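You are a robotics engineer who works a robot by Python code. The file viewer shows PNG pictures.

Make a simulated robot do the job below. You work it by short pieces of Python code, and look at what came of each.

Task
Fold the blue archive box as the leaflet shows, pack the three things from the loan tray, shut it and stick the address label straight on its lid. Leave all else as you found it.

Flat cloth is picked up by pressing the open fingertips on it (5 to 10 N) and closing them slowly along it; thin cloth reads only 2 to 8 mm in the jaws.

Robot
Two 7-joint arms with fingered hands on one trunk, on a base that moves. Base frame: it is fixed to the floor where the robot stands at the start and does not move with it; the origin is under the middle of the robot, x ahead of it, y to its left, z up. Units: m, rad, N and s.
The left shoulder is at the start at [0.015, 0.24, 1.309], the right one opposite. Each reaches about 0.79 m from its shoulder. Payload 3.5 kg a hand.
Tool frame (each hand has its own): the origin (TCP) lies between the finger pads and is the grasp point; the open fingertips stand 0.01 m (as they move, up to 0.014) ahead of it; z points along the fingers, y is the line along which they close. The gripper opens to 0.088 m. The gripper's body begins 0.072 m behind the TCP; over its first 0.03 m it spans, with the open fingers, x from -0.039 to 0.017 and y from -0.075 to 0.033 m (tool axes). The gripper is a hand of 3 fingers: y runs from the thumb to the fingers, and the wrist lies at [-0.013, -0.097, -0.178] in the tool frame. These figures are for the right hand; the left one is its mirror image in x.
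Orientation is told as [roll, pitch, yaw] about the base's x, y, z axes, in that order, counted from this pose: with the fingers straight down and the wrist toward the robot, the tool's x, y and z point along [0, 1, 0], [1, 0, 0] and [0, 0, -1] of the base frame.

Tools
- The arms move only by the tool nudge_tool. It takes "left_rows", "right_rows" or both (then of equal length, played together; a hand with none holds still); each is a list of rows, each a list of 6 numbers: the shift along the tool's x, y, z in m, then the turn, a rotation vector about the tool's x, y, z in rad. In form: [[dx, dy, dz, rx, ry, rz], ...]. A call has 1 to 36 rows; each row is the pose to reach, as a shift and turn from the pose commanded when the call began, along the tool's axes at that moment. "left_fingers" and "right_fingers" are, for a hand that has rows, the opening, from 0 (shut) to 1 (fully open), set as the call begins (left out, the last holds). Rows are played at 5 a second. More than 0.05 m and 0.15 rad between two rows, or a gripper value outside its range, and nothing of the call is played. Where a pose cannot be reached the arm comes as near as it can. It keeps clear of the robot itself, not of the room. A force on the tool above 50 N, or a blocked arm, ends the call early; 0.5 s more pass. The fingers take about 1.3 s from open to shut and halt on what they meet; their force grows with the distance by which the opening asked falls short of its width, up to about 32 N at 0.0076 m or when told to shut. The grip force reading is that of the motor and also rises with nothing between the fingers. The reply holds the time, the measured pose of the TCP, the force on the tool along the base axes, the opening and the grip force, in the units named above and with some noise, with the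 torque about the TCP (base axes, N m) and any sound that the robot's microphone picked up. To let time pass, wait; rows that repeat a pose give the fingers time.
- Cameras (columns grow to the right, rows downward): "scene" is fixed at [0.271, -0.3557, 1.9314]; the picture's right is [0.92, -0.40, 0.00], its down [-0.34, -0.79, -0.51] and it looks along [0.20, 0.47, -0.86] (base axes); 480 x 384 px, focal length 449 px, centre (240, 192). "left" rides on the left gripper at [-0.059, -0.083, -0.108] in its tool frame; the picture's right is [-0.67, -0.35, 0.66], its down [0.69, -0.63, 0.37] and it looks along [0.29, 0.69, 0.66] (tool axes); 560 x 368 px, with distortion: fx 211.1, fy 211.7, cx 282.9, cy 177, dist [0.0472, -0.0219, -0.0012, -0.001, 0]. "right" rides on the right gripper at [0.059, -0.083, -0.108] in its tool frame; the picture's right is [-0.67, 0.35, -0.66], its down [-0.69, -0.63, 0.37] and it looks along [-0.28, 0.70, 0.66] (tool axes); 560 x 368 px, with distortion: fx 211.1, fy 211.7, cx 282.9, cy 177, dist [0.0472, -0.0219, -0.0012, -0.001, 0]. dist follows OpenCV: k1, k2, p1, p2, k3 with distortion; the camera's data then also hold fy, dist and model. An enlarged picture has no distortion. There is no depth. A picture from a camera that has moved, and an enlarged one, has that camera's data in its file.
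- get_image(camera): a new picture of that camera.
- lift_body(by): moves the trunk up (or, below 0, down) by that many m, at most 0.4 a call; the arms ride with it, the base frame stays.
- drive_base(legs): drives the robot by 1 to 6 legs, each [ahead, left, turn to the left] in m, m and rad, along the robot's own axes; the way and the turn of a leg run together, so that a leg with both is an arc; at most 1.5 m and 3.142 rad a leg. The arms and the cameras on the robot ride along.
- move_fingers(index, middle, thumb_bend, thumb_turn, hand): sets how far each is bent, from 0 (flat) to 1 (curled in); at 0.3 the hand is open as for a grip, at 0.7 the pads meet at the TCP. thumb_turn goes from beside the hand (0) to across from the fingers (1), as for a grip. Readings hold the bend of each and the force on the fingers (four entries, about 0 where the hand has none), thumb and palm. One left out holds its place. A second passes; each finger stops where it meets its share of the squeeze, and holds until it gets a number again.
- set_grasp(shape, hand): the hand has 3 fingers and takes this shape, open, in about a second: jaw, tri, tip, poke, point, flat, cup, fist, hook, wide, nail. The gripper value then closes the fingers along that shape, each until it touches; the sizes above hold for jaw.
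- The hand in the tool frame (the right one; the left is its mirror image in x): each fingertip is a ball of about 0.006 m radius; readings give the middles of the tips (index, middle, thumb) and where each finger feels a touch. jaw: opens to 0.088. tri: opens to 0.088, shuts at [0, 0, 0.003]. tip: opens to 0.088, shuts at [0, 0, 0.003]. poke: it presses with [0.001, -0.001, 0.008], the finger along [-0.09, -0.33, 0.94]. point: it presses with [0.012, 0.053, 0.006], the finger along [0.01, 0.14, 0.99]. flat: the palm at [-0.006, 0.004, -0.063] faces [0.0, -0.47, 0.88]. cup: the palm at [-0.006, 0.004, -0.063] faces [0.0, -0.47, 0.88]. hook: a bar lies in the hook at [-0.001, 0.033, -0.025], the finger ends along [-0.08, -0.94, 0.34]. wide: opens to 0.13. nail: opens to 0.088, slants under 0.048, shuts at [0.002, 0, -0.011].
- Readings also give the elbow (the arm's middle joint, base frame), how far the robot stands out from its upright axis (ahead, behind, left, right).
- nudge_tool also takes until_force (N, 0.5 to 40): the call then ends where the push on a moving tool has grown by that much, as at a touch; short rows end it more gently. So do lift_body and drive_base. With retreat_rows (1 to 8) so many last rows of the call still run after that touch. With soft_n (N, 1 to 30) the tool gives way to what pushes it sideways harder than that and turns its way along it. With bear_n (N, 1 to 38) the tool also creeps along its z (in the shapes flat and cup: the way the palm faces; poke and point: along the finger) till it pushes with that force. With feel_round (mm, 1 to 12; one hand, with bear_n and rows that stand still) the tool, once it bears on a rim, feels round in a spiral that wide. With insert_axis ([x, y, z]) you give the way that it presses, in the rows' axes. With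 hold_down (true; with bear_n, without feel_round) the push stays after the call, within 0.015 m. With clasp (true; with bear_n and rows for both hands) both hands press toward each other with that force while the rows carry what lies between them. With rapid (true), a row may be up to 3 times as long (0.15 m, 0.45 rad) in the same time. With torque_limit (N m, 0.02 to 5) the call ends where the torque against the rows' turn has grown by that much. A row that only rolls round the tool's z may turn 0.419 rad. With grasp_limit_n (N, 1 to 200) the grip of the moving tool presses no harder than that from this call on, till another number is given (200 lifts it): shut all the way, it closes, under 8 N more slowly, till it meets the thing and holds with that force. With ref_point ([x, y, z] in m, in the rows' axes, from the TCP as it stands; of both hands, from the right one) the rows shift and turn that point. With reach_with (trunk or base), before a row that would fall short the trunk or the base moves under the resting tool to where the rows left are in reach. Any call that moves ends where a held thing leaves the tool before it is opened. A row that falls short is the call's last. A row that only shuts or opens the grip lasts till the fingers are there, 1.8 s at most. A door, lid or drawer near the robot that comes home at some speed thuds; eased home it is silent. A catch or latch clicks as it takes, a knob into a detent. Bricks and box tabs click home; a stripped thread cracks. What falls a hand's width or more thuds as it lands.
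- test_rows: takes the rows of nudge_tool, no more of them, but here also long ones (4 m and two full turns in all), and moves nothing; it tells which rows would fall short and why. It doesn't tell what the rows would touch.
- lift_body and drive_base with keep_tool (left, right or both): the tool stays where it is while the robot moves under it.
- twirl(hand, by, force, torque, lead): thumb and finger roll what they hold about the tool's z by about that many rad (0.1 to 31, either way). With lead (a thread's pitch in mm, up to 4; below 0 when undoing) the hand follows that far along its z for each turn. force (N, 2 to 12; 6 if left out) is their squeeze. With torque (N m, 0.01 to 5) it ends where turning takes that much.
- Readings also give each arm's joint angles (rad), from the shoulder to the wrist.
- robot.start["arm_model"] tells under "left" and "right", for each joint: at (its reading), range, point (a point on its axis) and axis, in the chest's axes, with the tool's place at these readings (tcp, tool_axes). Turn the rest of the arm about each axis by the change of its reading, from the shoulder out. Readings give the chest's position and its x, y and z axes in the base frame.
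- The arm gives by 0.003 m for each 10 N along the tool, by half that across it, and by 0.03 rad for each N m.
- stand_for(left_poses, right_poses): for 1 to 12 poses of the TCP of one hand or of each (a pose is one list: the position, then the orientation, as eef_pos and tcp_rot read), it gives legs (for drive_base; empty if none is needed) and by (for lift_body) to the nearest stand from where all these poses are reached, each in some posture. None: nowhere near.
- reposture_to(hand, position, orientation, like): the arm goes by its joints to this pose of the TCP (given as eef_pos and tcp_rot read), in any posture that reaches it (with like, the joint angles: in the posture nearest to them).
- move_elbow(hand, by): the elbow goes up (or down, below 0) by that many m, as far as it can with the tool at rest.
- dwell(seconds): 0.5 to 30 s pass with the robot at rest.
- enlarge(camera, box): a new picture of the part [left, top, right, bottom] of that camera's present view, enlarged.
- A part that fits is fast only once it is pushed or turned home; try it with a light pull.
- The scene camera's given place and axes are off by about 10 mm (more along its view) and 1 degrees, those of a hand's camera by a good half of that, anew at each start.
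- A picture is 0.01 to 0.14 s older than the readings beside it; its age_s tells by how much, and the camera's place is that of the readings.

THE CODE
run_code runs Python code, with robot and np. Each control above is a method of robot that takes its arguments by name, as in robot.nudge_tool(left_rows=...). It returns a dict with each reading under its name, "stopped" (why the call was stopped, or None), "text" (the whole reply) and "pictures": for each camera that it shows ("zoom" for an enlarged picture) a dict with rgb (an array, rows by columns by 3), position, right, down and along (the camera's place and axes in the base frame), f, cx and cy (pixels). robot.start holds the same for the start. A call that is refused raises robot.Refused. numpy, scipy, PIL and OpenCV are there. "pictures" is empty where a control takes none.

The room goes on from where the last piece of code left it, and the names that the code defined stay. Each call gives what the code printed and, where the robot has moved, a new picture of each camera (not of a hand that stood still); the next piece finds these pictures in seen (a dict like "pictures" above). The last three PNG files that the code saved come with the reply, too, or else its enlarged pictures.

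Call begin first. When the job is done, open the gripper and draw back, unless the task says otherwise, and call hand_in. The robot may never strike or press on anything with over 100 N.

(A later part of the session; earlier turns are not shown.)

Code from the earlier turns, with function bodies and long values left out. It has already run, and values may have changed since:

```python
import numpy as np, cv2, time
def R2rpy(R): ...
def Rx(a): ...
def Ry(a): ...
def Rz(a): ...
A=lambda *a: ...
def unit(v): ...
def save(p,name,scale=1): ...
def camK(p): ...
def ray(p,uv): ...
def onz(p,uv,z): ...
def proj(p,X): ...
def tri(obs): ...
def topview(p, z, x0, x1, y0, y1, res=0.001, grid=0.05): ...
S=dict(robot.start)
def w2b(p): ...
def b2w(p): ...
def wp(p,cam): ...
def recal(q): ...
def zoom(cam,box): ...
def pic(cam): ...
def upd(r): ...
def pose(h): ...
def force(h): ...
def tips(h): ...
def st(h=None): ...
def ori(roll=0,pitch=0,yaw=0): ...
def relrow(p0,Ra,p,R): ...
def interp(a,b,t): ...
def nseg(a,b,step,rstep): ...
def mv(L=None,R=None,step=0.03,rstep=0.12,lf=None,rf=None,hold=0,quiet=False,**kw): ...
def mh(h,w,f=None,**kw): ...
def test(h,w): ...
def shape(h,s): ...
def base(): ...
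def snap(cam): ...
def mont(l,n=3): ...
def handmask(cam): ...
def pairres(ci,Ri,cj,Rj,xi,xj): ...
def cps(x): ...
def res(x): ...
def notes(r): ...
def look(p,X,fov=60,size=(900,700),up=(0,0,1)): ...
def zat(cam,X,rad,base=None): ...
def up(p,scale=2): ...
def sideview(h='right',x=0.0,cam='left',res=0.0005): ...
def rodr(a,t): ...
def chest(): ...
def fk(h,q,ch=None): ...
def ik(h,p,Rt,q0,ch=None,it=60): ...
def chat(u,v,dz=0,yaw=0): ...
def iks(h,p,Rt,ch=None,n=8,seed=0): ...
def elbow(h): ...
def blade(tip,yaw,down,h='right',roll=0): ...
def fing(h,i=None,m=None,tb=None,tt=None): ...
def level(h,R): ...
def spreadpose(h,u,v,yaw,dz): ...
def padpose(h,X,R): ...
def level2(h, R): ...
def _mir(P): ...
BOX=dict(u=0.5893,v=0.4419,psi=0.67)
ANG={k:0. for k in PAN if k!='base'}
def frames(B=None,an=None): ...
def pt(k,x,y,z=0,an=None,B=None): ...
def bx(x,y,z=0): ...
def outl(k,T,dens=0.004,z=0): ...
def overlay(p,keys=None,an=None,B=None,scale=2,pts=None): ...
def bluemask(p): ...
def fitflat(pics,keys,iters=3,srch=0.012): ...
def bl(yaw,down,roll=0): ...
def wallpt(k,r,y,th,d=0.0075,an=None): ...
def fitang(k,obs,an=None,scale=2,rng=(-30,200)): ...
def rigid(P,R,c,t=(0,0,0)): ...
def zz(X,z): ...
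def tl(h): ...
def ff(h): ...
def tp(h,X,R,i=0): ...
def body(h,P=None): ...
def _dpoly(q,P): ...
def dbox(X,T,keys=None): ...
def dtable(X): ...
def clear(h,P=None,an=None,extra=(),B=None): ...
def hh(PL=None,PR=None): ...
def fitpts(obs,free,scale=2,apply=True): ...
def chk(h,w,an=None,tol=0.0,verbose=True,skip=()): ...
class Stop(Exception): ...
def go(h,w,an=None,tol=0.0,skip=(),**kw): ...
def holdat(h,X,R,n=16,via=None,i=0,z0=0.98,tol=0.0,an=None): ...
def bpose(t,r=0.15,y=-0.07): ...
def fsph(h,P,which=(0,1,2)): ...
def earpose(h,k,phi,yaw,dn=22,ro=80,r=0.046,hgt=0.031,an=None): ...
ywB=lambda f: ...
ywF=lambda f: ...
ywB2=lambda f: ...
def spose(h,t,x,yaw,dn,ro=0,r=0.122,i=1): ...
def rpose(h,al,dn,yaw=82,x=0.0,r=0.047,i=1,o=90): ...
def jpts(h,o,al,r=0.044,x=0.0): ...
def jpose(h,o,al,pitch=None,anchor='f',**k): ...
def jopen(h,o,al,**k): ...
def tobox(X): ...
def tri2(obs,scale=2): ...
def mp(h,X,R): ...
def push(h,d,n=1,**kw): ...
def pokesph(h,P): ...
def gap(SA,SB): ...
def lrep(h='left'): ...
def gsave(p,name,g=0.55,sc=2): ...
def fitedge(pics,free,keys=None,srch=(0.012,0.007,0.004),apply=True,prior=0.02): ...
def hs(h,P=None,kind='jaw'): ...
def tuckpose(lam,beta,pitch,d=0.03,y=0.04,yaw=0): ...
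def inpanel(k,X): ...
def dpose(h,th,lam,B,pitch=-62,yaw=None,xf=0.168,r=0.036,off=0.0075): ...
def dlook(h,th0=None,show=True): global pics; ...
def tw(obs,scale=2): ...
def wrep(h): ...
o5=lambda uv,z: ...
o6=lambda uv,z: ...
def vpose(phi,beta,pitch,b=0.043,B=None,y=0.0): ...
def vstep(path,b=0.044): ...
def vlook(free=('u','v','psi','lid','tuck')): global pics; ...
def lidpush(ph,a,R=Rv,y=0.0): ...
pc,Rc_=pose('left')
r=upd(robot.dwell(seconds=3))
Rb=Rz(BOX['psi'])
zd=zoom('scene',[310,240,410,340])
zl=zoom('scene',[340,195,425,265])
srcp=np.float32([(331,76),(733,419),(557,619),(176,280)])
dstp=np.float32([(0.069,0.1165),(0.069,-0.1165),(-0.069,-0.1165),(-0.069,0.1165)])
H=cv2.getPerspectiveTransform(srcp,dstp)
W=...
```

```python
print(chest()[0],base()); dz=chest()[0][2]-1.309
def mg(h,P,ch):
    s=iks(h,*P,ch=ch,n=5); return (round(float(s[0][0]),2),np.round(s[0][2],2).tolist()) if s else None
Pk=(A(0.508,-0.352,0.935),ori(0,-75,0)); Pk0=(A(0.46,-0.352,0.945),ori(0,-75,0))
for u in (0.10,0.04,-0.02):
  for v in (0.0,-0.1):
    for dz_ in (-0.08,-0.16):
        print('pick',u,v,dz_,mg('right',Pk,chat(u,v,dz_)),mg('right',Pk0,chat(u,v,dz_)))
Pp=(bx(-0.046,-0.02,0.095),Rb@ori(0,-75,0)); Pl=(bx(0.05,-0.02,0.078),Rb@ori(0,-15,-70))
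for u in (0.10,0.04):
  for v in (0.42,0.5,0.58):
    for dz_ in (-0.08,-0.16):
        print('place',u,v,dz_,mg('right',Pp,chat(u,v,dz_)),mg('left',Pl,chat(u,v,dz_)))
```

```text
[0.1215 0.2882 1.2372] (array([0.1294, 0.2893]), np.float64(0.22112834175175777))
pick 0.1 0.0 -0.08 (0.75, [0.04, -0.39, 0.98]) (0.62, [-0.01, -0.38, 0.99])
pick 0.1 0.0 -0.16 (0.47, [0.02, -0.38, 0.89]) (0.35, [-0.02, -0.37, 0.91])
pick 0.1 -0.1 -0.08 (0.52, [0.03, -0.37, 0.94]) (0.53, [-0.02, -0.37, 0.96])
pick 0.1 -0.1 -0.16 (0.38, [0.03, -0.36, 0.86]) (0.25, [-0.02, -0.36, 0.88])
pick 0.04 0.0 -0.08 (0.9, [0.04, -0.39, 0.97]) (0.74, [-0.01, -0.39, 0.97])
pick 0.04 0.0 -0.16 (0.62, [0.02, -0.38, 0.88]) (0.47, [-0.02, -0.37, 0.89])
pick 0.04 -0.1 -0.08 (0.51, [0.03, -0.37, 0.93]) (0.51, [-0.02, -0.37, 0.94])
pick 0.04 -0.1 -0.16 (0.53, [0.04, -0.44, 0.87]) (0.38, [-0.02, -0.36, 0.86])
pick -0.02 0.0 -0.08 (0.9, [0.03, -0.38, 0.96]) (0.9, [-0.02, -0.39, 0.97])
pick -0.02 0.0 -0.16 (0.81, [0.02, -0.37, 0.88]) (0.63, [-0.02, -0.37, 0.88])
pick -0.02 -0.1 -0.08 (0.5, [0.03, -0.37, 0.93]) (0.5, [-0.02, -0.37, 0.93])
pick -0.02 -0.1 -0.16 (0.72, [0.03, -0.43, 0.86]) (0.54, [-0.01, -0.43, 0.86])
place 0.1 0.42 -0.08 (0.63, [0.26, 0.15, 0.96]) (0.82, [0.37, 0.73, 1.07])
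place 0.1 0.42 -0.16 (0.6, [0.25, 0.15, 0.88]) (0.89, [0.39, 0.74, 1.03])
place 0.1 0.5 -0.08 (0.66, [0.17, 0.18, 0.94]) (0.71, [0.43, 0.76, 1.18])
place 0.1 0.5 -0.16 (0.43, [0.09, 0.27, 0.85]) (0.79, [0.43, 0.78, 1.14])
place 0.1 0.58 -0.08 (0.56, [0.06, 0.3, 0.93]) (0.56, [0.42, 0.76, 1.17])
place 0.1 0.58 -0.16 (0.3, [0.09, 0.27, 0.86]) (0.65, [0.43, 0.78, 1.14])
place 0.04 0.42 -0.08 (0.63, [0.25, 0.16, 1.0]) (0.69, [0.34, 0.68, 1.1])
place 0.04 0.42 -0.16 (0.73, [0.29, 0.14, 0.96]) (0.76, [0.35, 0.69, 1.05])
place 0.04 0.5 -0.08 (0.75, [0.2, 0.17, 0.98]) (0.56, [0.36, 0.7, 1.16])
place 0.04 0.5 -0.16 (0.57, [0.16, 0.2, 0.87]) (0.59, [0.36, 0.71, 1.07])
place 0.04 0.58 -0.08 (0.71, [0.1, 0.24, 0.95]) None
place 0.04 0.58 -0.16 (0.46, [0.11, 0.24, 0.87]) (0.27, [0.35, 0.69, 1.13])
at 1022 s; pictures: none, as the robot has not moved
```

```python
go('right',[(bx(-0.02,-0.25,0.16),Rb@ori(0,-15,70))],step=0.03)
go('left',[(bx(0.0,0.21,0.20),Rb@ori(0,-5,-65))],step=0.03)
r=upd(robot.drive_base(legs=[[-0.10,-0.05,0],[0,-0.27,0]])); print(notes(r)); print(base()); st()
Pv=(A(0.47,-0.36,1.01),ori(0,-45,0))
so=iks('right',*Pv,n=8); print([(round(float(s[0]),2),np.round(s[1],2).tolist(),np.round(s[2],2).tolist()) for s in so[:4]]); print(S['right_joint angles'])
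print(test('right',[(A(0.45,-0.2,1.05),ori(0,-30,35)),Pv])[:400])
```

```text
(array([ 0.0333, -0.0312]), np.float64(0.6221987983433337))
left p [0.4895 0.3215 1.0825] rpy [  0.   -5.  -71.8] F [0.8 0.1 0.5] w 0.0272 g 0.0 ff [0.1, 0.0, 0.1, 0.1, 0.0, 0.0]
right p [ 0.4107 -0.1319  1.041 ] rpy [  0.1 -15.1  63.1] F [-0.4 -0.3  0.3] w 0.0266 g 0.1 ff [0.0, 0.1, 0.0, 0.0, 0.0, 0.0]
[(0.22, [-0.24, 0.78, -0.05, 2.29, -0.01, -0.68, 1.1], [0.01, -0.48, 1.03]), (0.22, [-0.24, 0.79, -0.05, 2.29, -0.01, -0.68, 1.1], [0.01, -0.48, 1.03]), (0.22, [-0.23, 0.89, -0.11, 2.29, -0.12, -0.71, 1.31], [0.02, -0.5, 1.05]), (0.22, [-0.22, 0.39, 0.15, 2.29, 0.46, -0.7, 0.36], [0.01, -0.39, 0.96])]
[1.414, 1.361, -1.585, 2.339, 1.084, -0.4, 0.656]
every row is in reach
right fingertips at the last pose, as now bent (base frame): [[0.572, -0.181, 1.02], [0.577, -0.195, 1.02], [0.548, -0.195, 0.992]]
at 1027 s; pictures: scene, right, left
```

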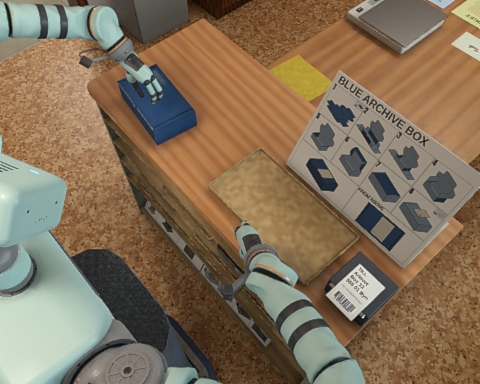

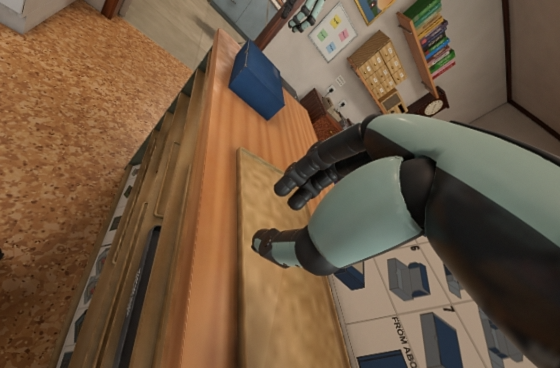

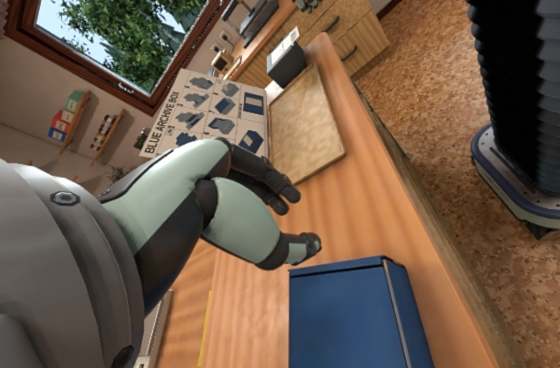

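```python
zl=zoom('left',[245,15,345,90]); gsave(zl,'l.png',0.8)
```

```text
at 1027 s; pictures: l.png
```

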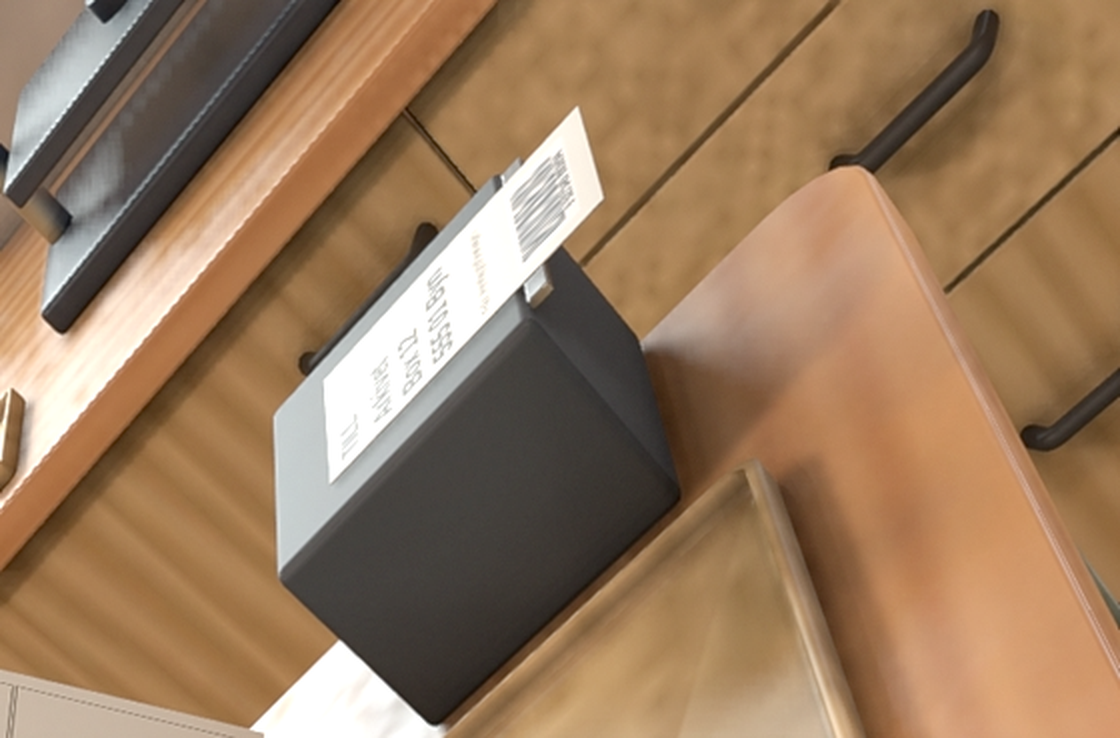

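```python
LB=[tw([(zl,a),(zd,b)]) for a,b in (((330,484),(479,183)),((323,378),(674,368)),((578,105),(414,621)),((605,198),(217,422)))]
for x in LB: print(*x)
print('bar',tw([(zl,(530,298)),(zd,(245,343))]),'base corner',tw([(zl,(681,495)),(zd,(206,383))]))
zL=np.mean([x[0][2] for x in LB]); uF=(LB[2][0][0]+LB[3][0][0])/2; vL=np.mean([x[0][1] for x in LB]); print(zL,uF,vL)
Pv=(A(uF-0.045,vL,zL+0.03),ori(0,-60,0))
go('right',[(A(0.42,-0.22,1.06),ori(0,-30,35)),Pv],step=0.025,hold=1); st('right'); print(S['right_joint angles'],elbow('right'))
pa=pic('right'); save(pa,'r.png',2)
```

```text
[ 0.6087 -0.3166  0.9514] [0.6 0.6]
[ 0.6072 -0.3929  0.952 ] [0.7 0.7]
[ 0.4934 -0.3916  0.9517] [0.4 0.4]
[ 0.4942 -0.3149  0.9516] [0.4 0.4]
bar (array([ 0.5222, -0.3035,  0.95  ]), array([3.8, 3.8])) base corner (array([ 0.5275, -0.2957,  0.878 ]), array([0.5, 0.5]))
0.951675 0.4938 -0.354
right p [ 0.4491 -0.3531  0.9801] rpy [ -0.3 -59.8   0.3] F [ 0.4 -0.3 -0.7] w 0.0266 g 0.0 ff [0.0, 0.0, 0.1, 0.1, 0.0, 0.0]
[-0.368, 0.356, 0.04, 2.136, -0.923, -0.075, 1.321] [-0.0415 -0.3745  0.9751]
at 1030 s; pictures: scene, right, r.png
```

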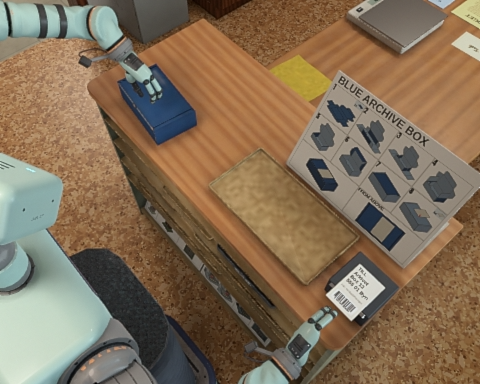

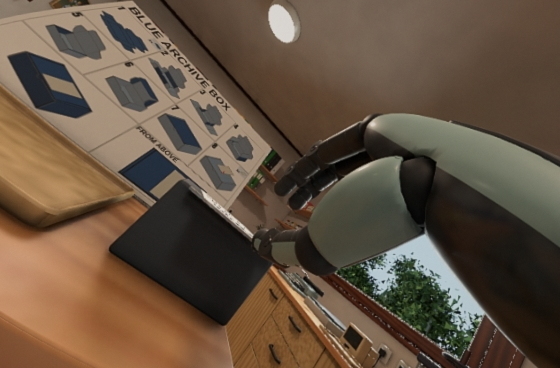

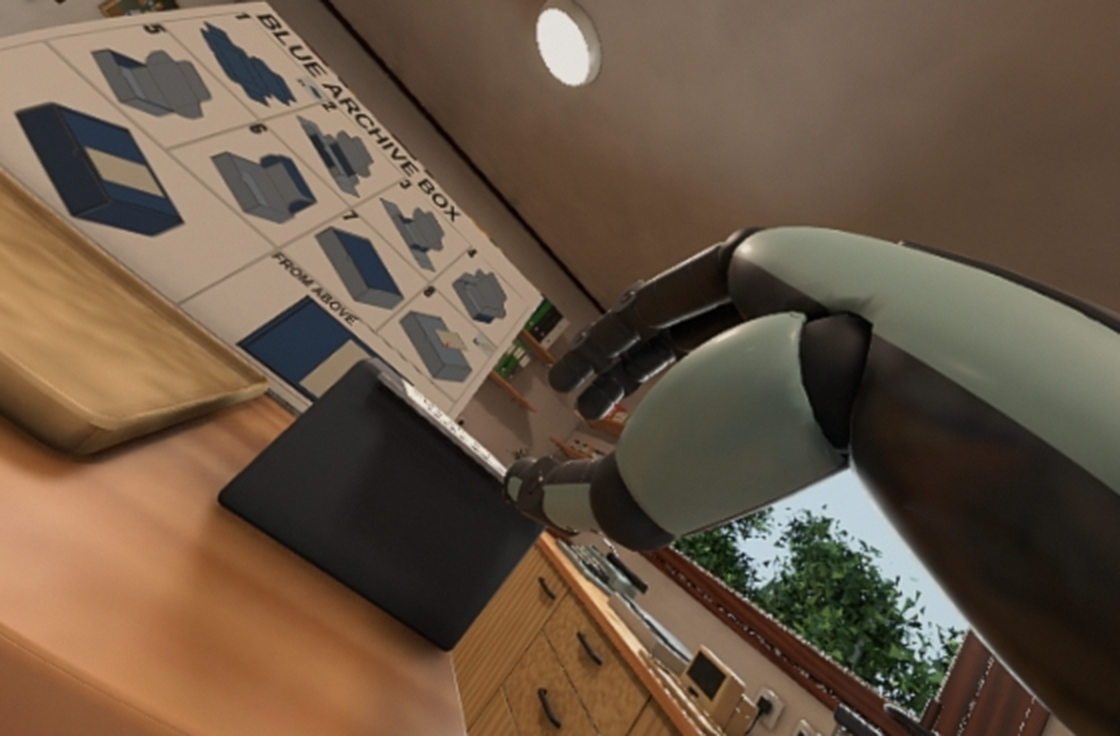

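```python
za=zoom('right',[170,165,290,265]); gsave(za,'r0.png',0.7)
Rg=ori(0,-86,-0.8)
go('right',[(A(uF-0.035,vL,zL+0.003),Rg)],f=0.3,step=0.008,hold=2); wrep('right')
pb=pic('right'); zb=zoom('right',[195,125,335,255]); gsave(zb,'r.png',0.7)
zl2=zoom('left',[270,10,340,60]); gsave(zl2,'l.png',0.8)
```

```text
[-0.5 -0.3 -0.2] [0.0, 0.0, 0.0, 0.0, 0.0, 0.1] 0.0266 [[0.4642, -0.3474, 0.9723], [0.4637, -0.3622, 0.9718], [0.461, -0.3522, 0.9328]]
at 1031 s; pictures: scene, right, r0.png, r.png, l.png
```

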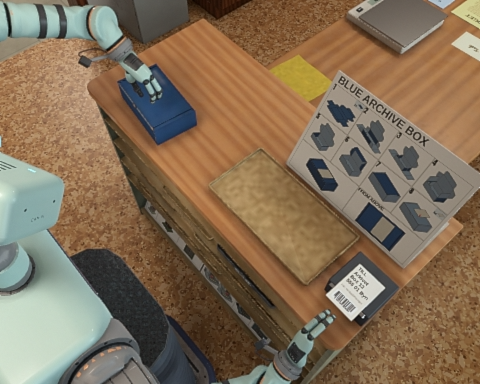

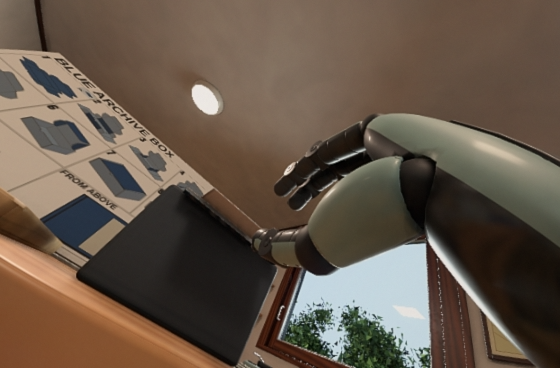

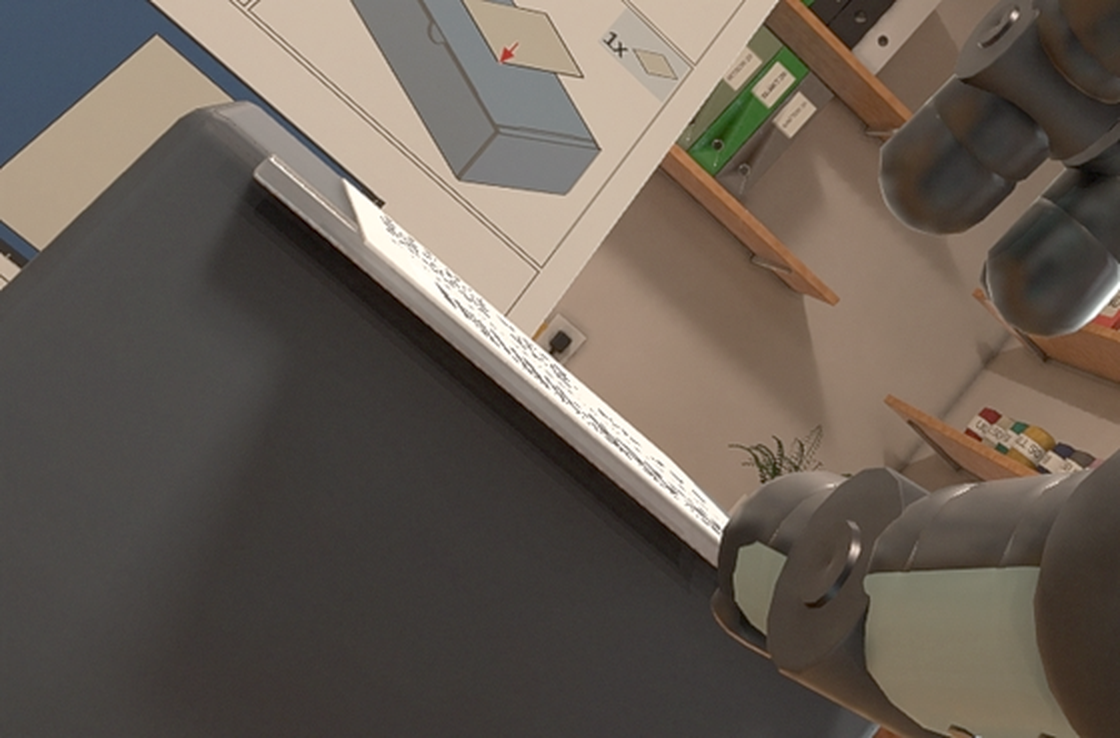

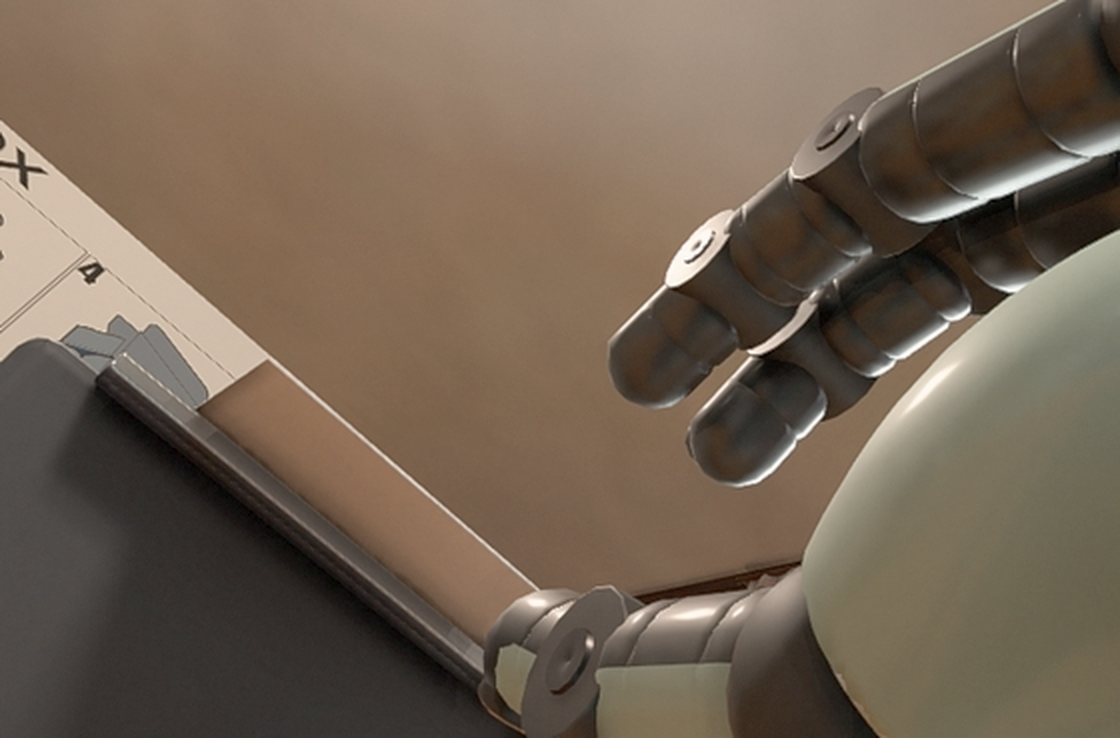

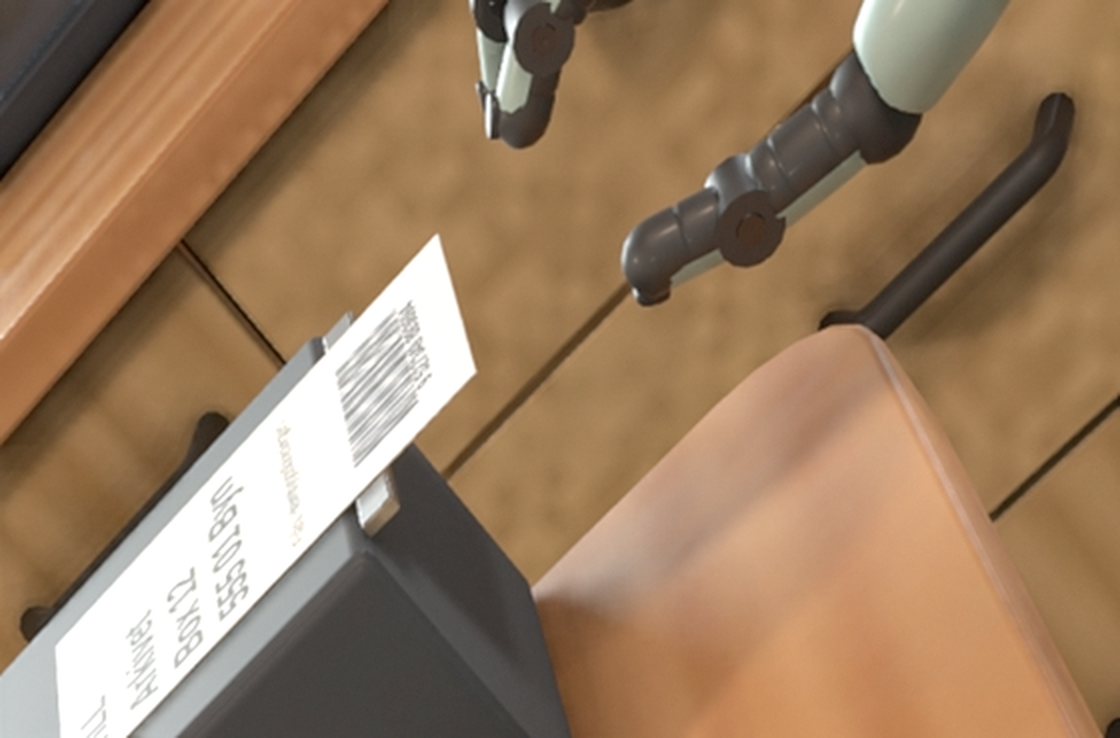

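```python
c1=tw([(za,(363,245)),(zb,(269,358))]); c2=tw([(za,(363,245)),(zb,(269,358)),(zl2,(476,373))]); print(c1,c2)
print((proj(zl2,tips('right'))+.5)*2-.5,(proj(zb,tips('right'))+.5)*2-.5)
zc=c2[0][2]; uF=c2[0][0]-0.0005; vL=c2[0][1]-0.0383
Xp=A(uF+0.011,vL,zc); P=(Xp-Rg@A(0,-0.0003,0.003),Rg)
go('right',[(P[0]-A(0.02,0,0),Rg),P],step=0.004,hold=2); wrep('right')
zb2=zoom('right',[215,125,355,255]); gsave(zb2,'r.png',0.7)
zl2=zoom('left',[270,10,340,60]); gsave(zl2,'l.png',0.8)
```

```text
(array([ 0.4931, -0.3151,  0.9528]), array([0.6, 0.6])) (array([ 0.4933, -0.3149,  0.952 ]), array([1.1, 0.8, 1.6]))
[[500.8708  94.3838]
 [494.949   70.2274]
 [635.4015 243.2507]] [[673.451  363.6127]
 [753.7586 445.362 ]
 [571.7561 667.5327]]
[-0.5 -0.  -0.5] [0.0, 0.1, 0.0, 0.0, 0.0, 0.1] 0.0266 [[0.5045, -0.3478, 0.9728], [0.5042, -0.3626, 0.9724], [0.5012, -0.3529, 0.9334]]
at 1034 s; pictures: scene, right, r.png, l.png
```

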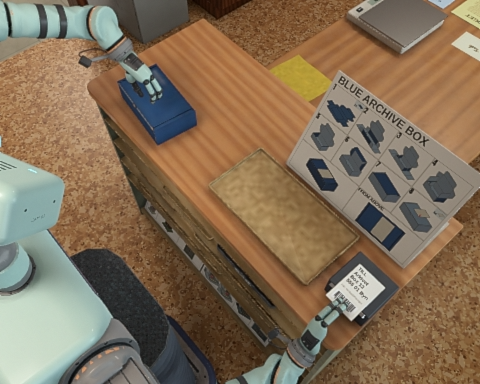

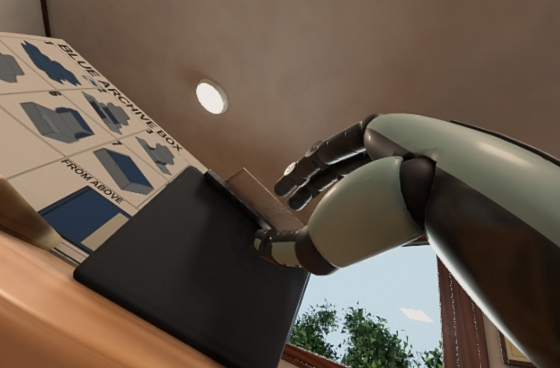

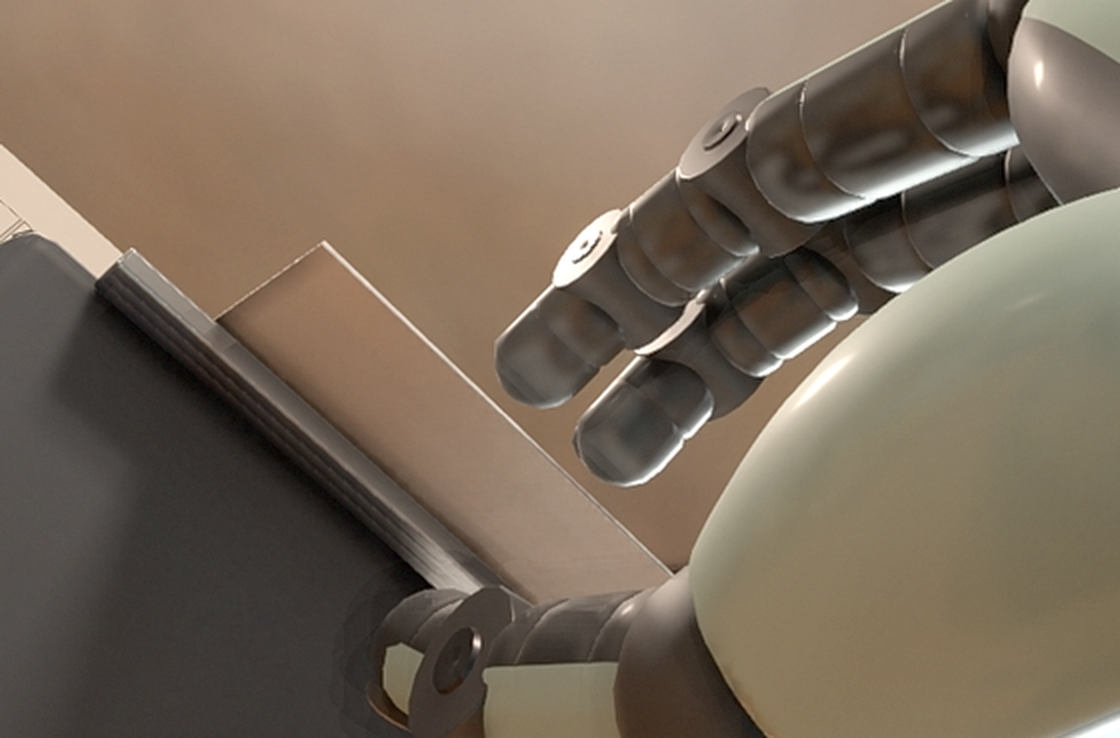

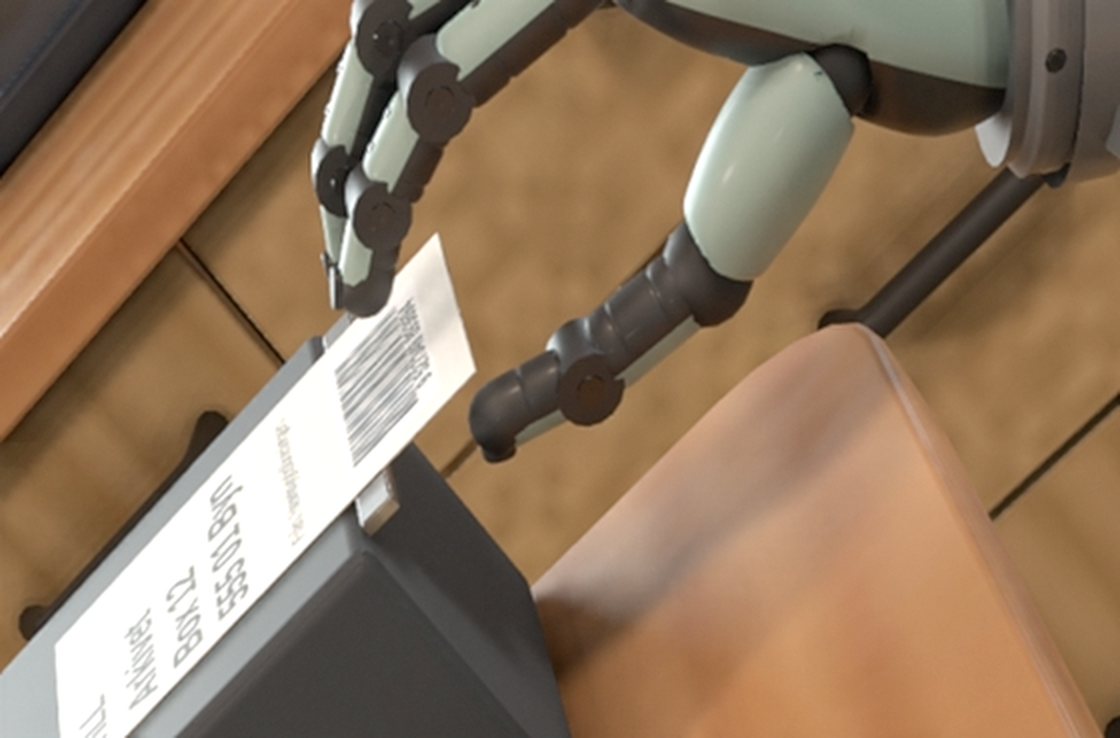

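```python
print(wrep('right')); print(ff('right'), force('right'))
p=pic('left'); save(p,'l.png',2)
p=pic('scene'); save(p,'s.png',2)
z=zoom('left',[270,10,340,60]); save(z,'z.png',1)
```

```text
[-0.5 -0.  -0.5] [0.0, 0.1, 0.0, 0.0, 0.0, 0.1] 0.0266 [[0.5045, -0.3478, 0.9728], [0.5042, -0.3626, 0.9724], [0.5012, -0.3529, 0.9334]]
None
[0.0, 0.1, 0.0, 0.0, 0.0, 0.1] [-0.5376 -0.032  -0.5   ]
at 1034 s; pictures: l.png, s.png, z.png
```

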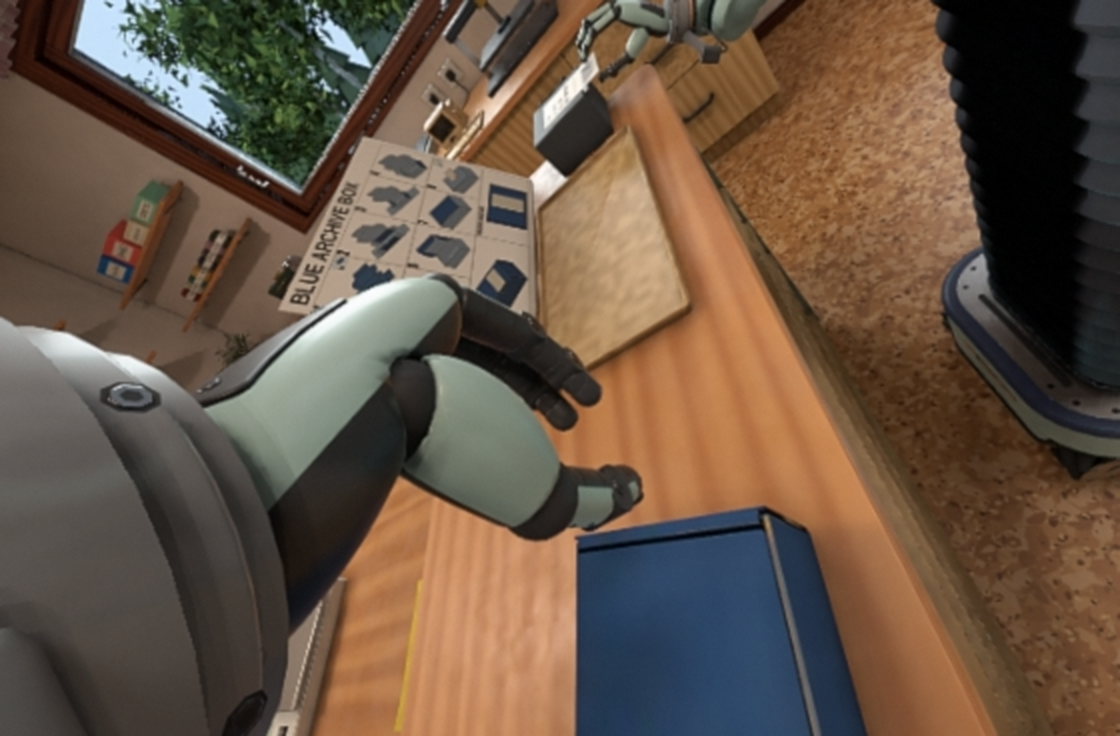

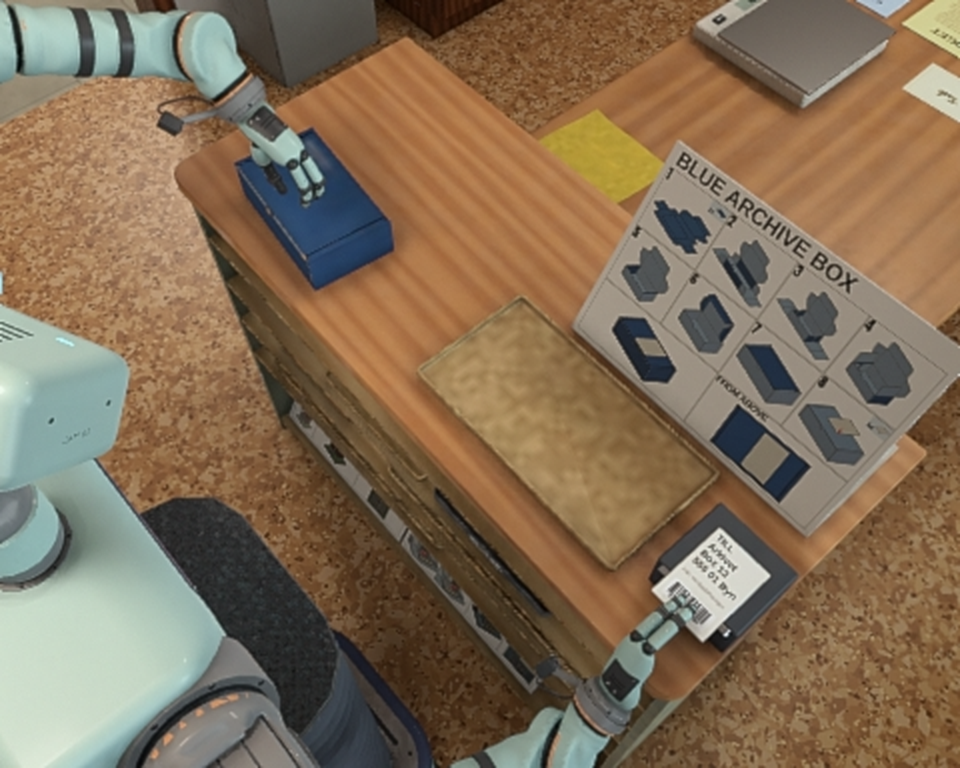

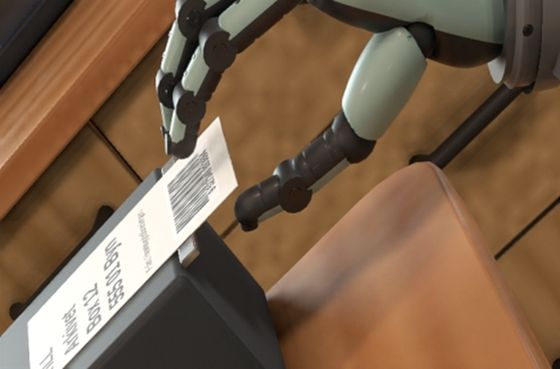

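```python
import inspect
r=push('right',[0,0,0],1,hold=8,right_fingers=0.0,grasp_limit_n=15)
print(r['text'])
wrep('right')
z=zoom('left',[270,10,340,60]); save(z,'z.png',1)
z2=zat('scene',np.array([0.54,-0.353,0.952]),0.09); save(z2,'z2.png',1)
```

```text
time: 1036.8
left_eef_pos: [0.3616, 0.4615, 1.0815]
left_tcp_rot: [0.001, -0.089, -0.933]
left_ft_force: [-0.7, 0.5, -0.5]
left_mean force: [0.1, -0.16, -0.06]
left_moment: [0.02, -0.01, 0.01]
left_width: 0.0272
left_grasp_force: 0.1
left_shape: jaw
left_bend: [0.58, 0.58, 0.57, 1.0]
left_finger forces: [0.1, 0.0, 0.0, 0.1, 0.0, 0.1]
left_fingertips: [[-0.0052, 0.0191, 0.0027], [0.0088, 0.0193, 0.003], [-0.0001, -0.0197, 0.0019]]
left_joint angles: [1.883, 1.541, -2.155, 1.597, -0.649, 1.07, 1.367]
left_elbow: [0.0409, 0.5026, 1.3576]
right_eef_pos: [0.5869, -0.1772, 0.9546]
right_tcp_rot: [-0.031, -1.499, 0.347]
right_ft_force: [1.0, 0.4, 3.4]
right_mean force: [0.54, -0.03, 2.79]
right_moment: [-0.02, -0.06, 0.0]
right_width: 0.0
right_grasp_force: 15.1
right_shape: jaw
right_bend: [0.7, 0.71, 0.7, 1.0]
right_finger forces: [8.7, 5.9, 0.1, 0.0, 10.9, 0.1]
right_fingertips: [[0.0045, 0.0041, 0.0033], [-0.0102, 0.0037, 0.0034], [-0.0011, -0.004, 0.0011]]
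right_touch: [[0.0031, 0.0009, 0.0045], [-0.0104, 0.0007, 0.0029], [-0.0001, 0.0004, 0.0016]]
right_joint angles: [-0.084, 0.017, 0.272, 1.569, -0.525, 0.874, 0.188]
right_elbow: [0.1339, -0.2564, 0.9384]
right joints allow a turn about the tool's z of: [0.524, -1.92]
trunk travel left (down, up): [-0.315, 0.14]
robot x, y, heading: [0.0415, -0.0189, 0.332]
stands out: [0.492, 0.264, 0.562, 0.389]
chest position: [0.0281, -0.0211, 1.2392]
chest axes: [[0.9443, 0.3244, -0.0548], [-0.3249, 0.9457, -0.0012], [0.0514, 0.0189, 0.9985]]
[1.1 0.1 3.4] [8.7, 5.9, 0.1, 0.0, 10.9, 0.1] 0.0 [[0.5046, -0.3489, 0.9584], [0.5046, -0.3636, 0.9581], [0.5018, -0.3545, 0.9505]]
at 1037 s; pictures: scene, right, z.png, z2.png
```

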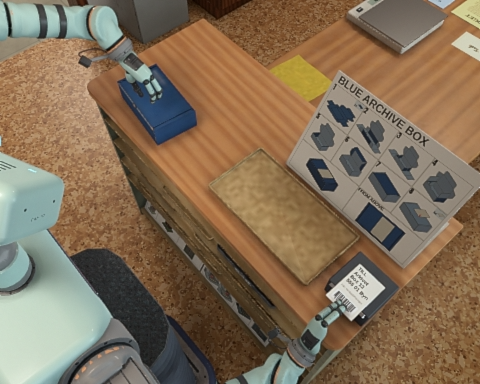

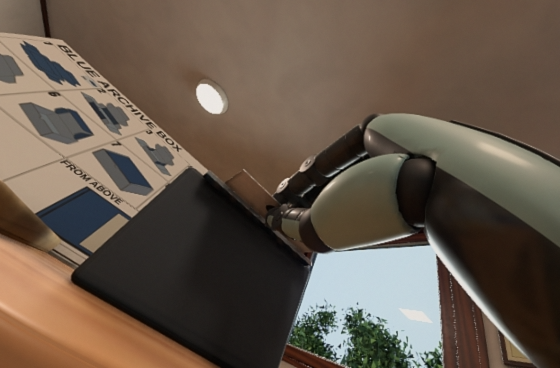

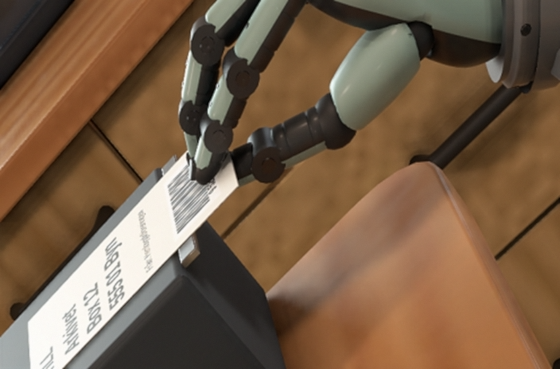

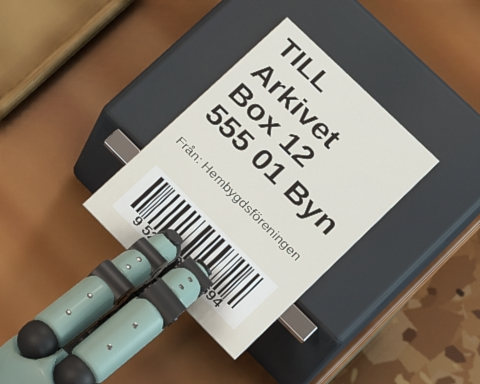

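```python
s_before=pic('scene')
for i in range(3):
    r=push('right',[-0.002,0,0.0007],1,hold=2)
    wrep('right')
z=zoom('left',[270,10,340,60]); save(z,'z.png',1)
z2=zat('scene',np.array([0.54,-0.353,0.952]),0.09); save(z2,'z2.png',1)
```

```text
[ 3.6 -4.   5.4] [13.4, 3.8, 0.1, 0.0, 12.2, 0.0] 0.0 [[0.5024, -0.3447, 0.9604], [0.5026, -0.3644, 0.9603], [0.5011, -0.3532, 0.9522]]
[7.3 0.2 1.7] [8.7, 4.0, 0.0, 0.0, 10.8, 0.0] 0.0 [[0.5017, -0.3468, 0.9595], [0.5017, -0.3613, 0.9598], [0.5, -0.352, 0.9522]]
[10.   0.2  1.9] [9.1, 3.4, 0.0, 0.1, 11.1, 0.0] 0.0 [[0.5009, -0.3497, 0.9588], [0.5019, -0.3608, 0.9599], [0.5001, -0.3529, 0.9512]]
at 1039 s; pictures: scene, z.png, z2.png
```

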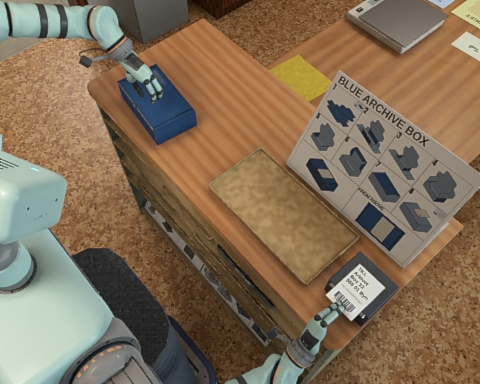

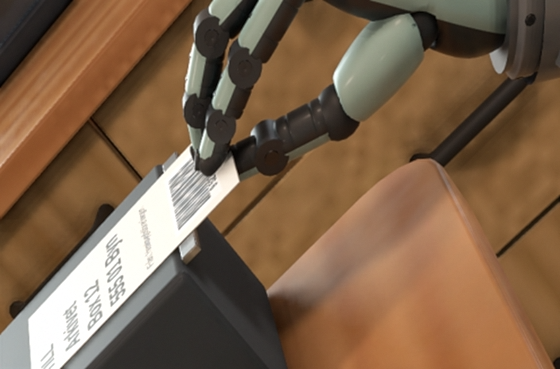

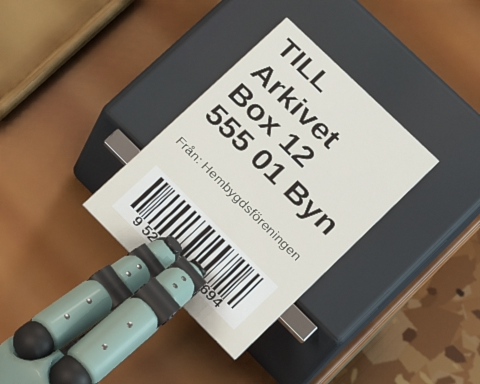

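```python
r=push('right',[0.005,0,0.0],2,hold=2); wrep('right')
for i in range(3):
    r=push('right',[0,0,0.002],1,hold=2)
    wrep('right'); print(S['right_touch'] if 'right_touch' in S else None, S.get('right_moment'))
z=zoom('left',[270,10,340,60]); save(z,'z.png',1)
z2=zat('scene',np.array([0.54,-0.353,0.952]),0.09); save(z2,'z2.png',1)
```

```text
[1.3 2.1 0.5] [9.1, 4.2, 0.0, 0.0, 13.1, 0.0] 0.0 [[0.5034, -0.3489, 0.9596], [0.5043, -0.36, 0.9607], [0.5026, -0.3521, 0.952]]
[-0.2 -0.6  0.8] [8.8, 4.1, 0.0, 0.0, 12.8, 0.0] 0.0 [[0.5019, -0.3512, 0.9609], [0.5028, -0.3623, 0.962], [0.5011, -0.3544, 0.9533]]
[[0.0029, -0.0001, 0.003], [-0.0086, -0.0002, 0.0032], [-0.0007, -0.0012, 0.0014]] [0.0, -0.02, -0.04]
[0.1 0.9 0.5] [8.8, 4.2, 0.0, 0.0, 12.8, 0.0] 0.0 [[0.5022, -0.3503, 0.9637], [0.5032, -0.3614, 0.9648], [0.5014, -0.3535, 0.9561]]
[[0.0019, -0.0002, 0.0029], [-0.0084, -0.0001, 0.0031], [-0.0013, -0.001, 0.0022]] [0.04, 0.02, -0.01]
[-0.2  0.6 -0.4] [9.1, 4.0, 0.0, 0.0, 12.5, 0.0] 0.0 [[0.5024, -0.3514, 0.9652], [0.5031, -0.3616, 0.9662], [0.5016, -0.3546, 0.9576]]
[[0.0019, 0.0001, 0.0029], [-0.0081, 0.0002, 0.0036], [-0.0006, -0.0014, 0.0021]] [0.0, -0.03, 0.01]
at 1042 s; pictures: scene, right, z.png, z2.png
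```

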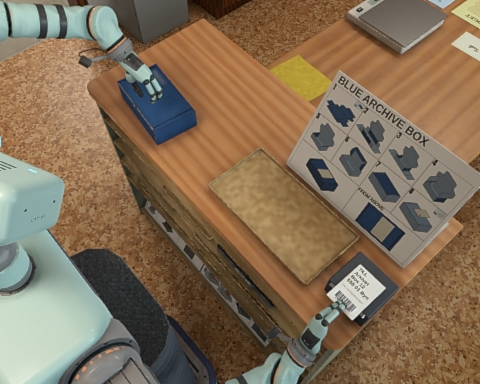

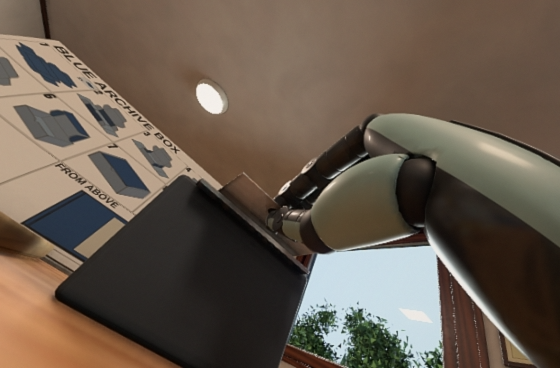

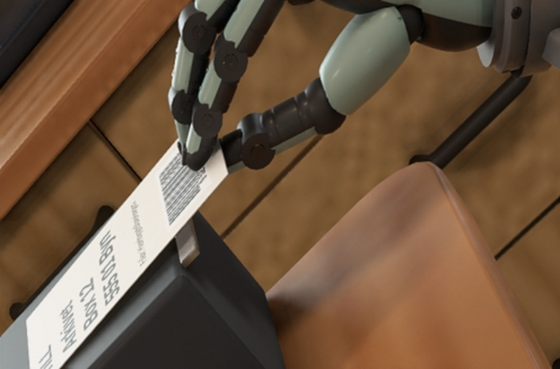

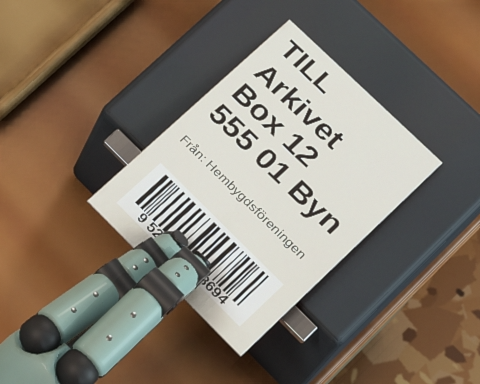

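```python
for i in range(4):
    r=push('right',[0,0,0.004],2,hold=1)
    wrep('right')
z=zoom('left',[265,0,345,60]); save(z,'z.png',1)
z2=zat('scene',np.array([0.54,-0.353,0.962]),0.09); save(z2,'z2.png',1)
```

```text
[0.2 0.2 0.6] [9.0, 4.1, 0.0, 0.0, 12.4, 0.1] 0.0 [[0.5025, -0.3509, 0.9691], [0.5032, -0.3611, 0.9701], [0.5017, -0.3541, 0.9615]]
[-0.3 -0.2  0.1] [8.8, 4.1, 0.1, 0.0, 12.4, 0.0] 0.0 [[0.5023, -0.3507, 0.9726], [0.503, -0.3609, 0.9736], [0.5015, -0.3539, 0.965]]
[-0.1  0.4  0.5] [8.8, 4.1, 0.0, 0.1, 12.5, 0.0] 0.0 [[0.5029, -0.3509, 0.9781], [0.5036, -0.3611, 0.9791], [0.5021, -0.3541, 0.9705]]
[ 0.1 -0.3  0.6] [8.8, 4.2, 0.0, 0.1, 12.4, 0.0] 0.0 [[0.5014, -0.3506, 0.9809], [0.5021, -0.3608, 0.9819], [0.5006, -0.3538, 0.9733]]
at 1045 s; pictures: scene, right, z.png, z2.png
```

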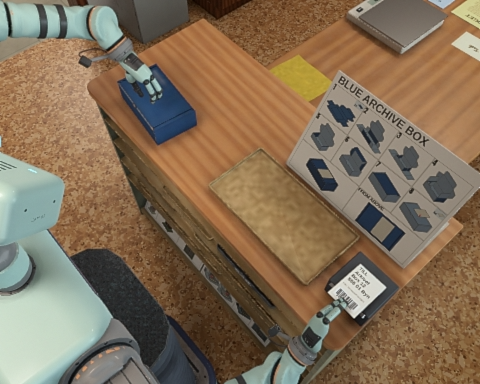

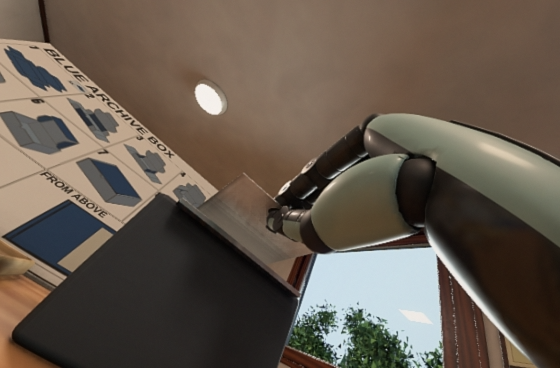

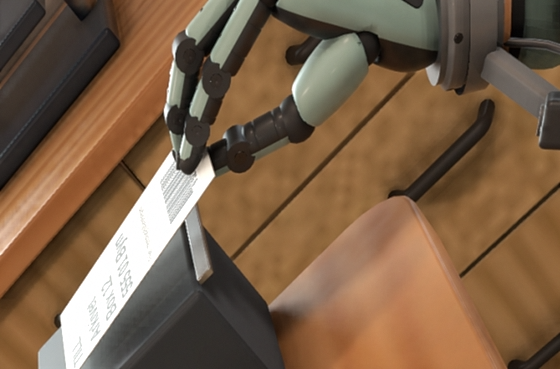

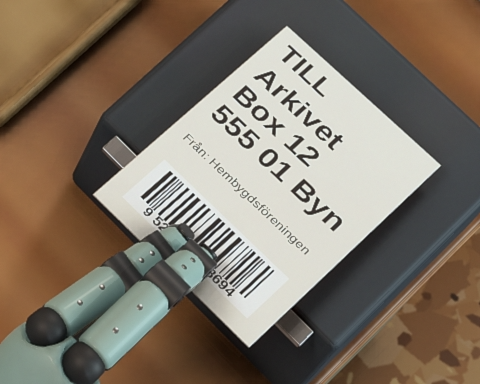

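```python
for i in range(3):
    r=push('right',[0,0,0.005],2,hold=1)
    wrep('right')
z=zoom('left',[255,0,345,70]); save(z,'z.png',1)
z2=zat('scene',np.array([0.54,-0.353,0.972]),0.09); save(z2,'z2.png',1)
z3=zoom('right',[130,130,350,330]); save(z3,'z3.png',1)
```

```text
[0.5 0.3 0. ] [9.0, 3.2, 0.0, 0.0, 12.3, 0.1] 0.0 [[0.5024, -0.3501, 0.9865], [0.5031, -0.362, 0.9878], [0.5018, -0.3533, 0.9789]]
[0.  0.1 0.8] [9.1, 3.6, 0.1, 0.1, 12.8, 0.0] 0.0 [[0.5019, -0.3496, 0.9914], [0.5025, -0.3614, 0.9927], [0.5013, -0.3528, 0.9838]]
[-0.4  0.8  0.1] [9.1, 3.7, 0.1, 0.1, 12.8, 0.0] 0.0 [[0.5019, -0.3507, 0.9963], [0.5024, -0.3625, 0.9976], [0.5013, -0.3539, 0.9887]]
at 1048 s; pictures: scene, right, z.png, z2.png, z3.png
```

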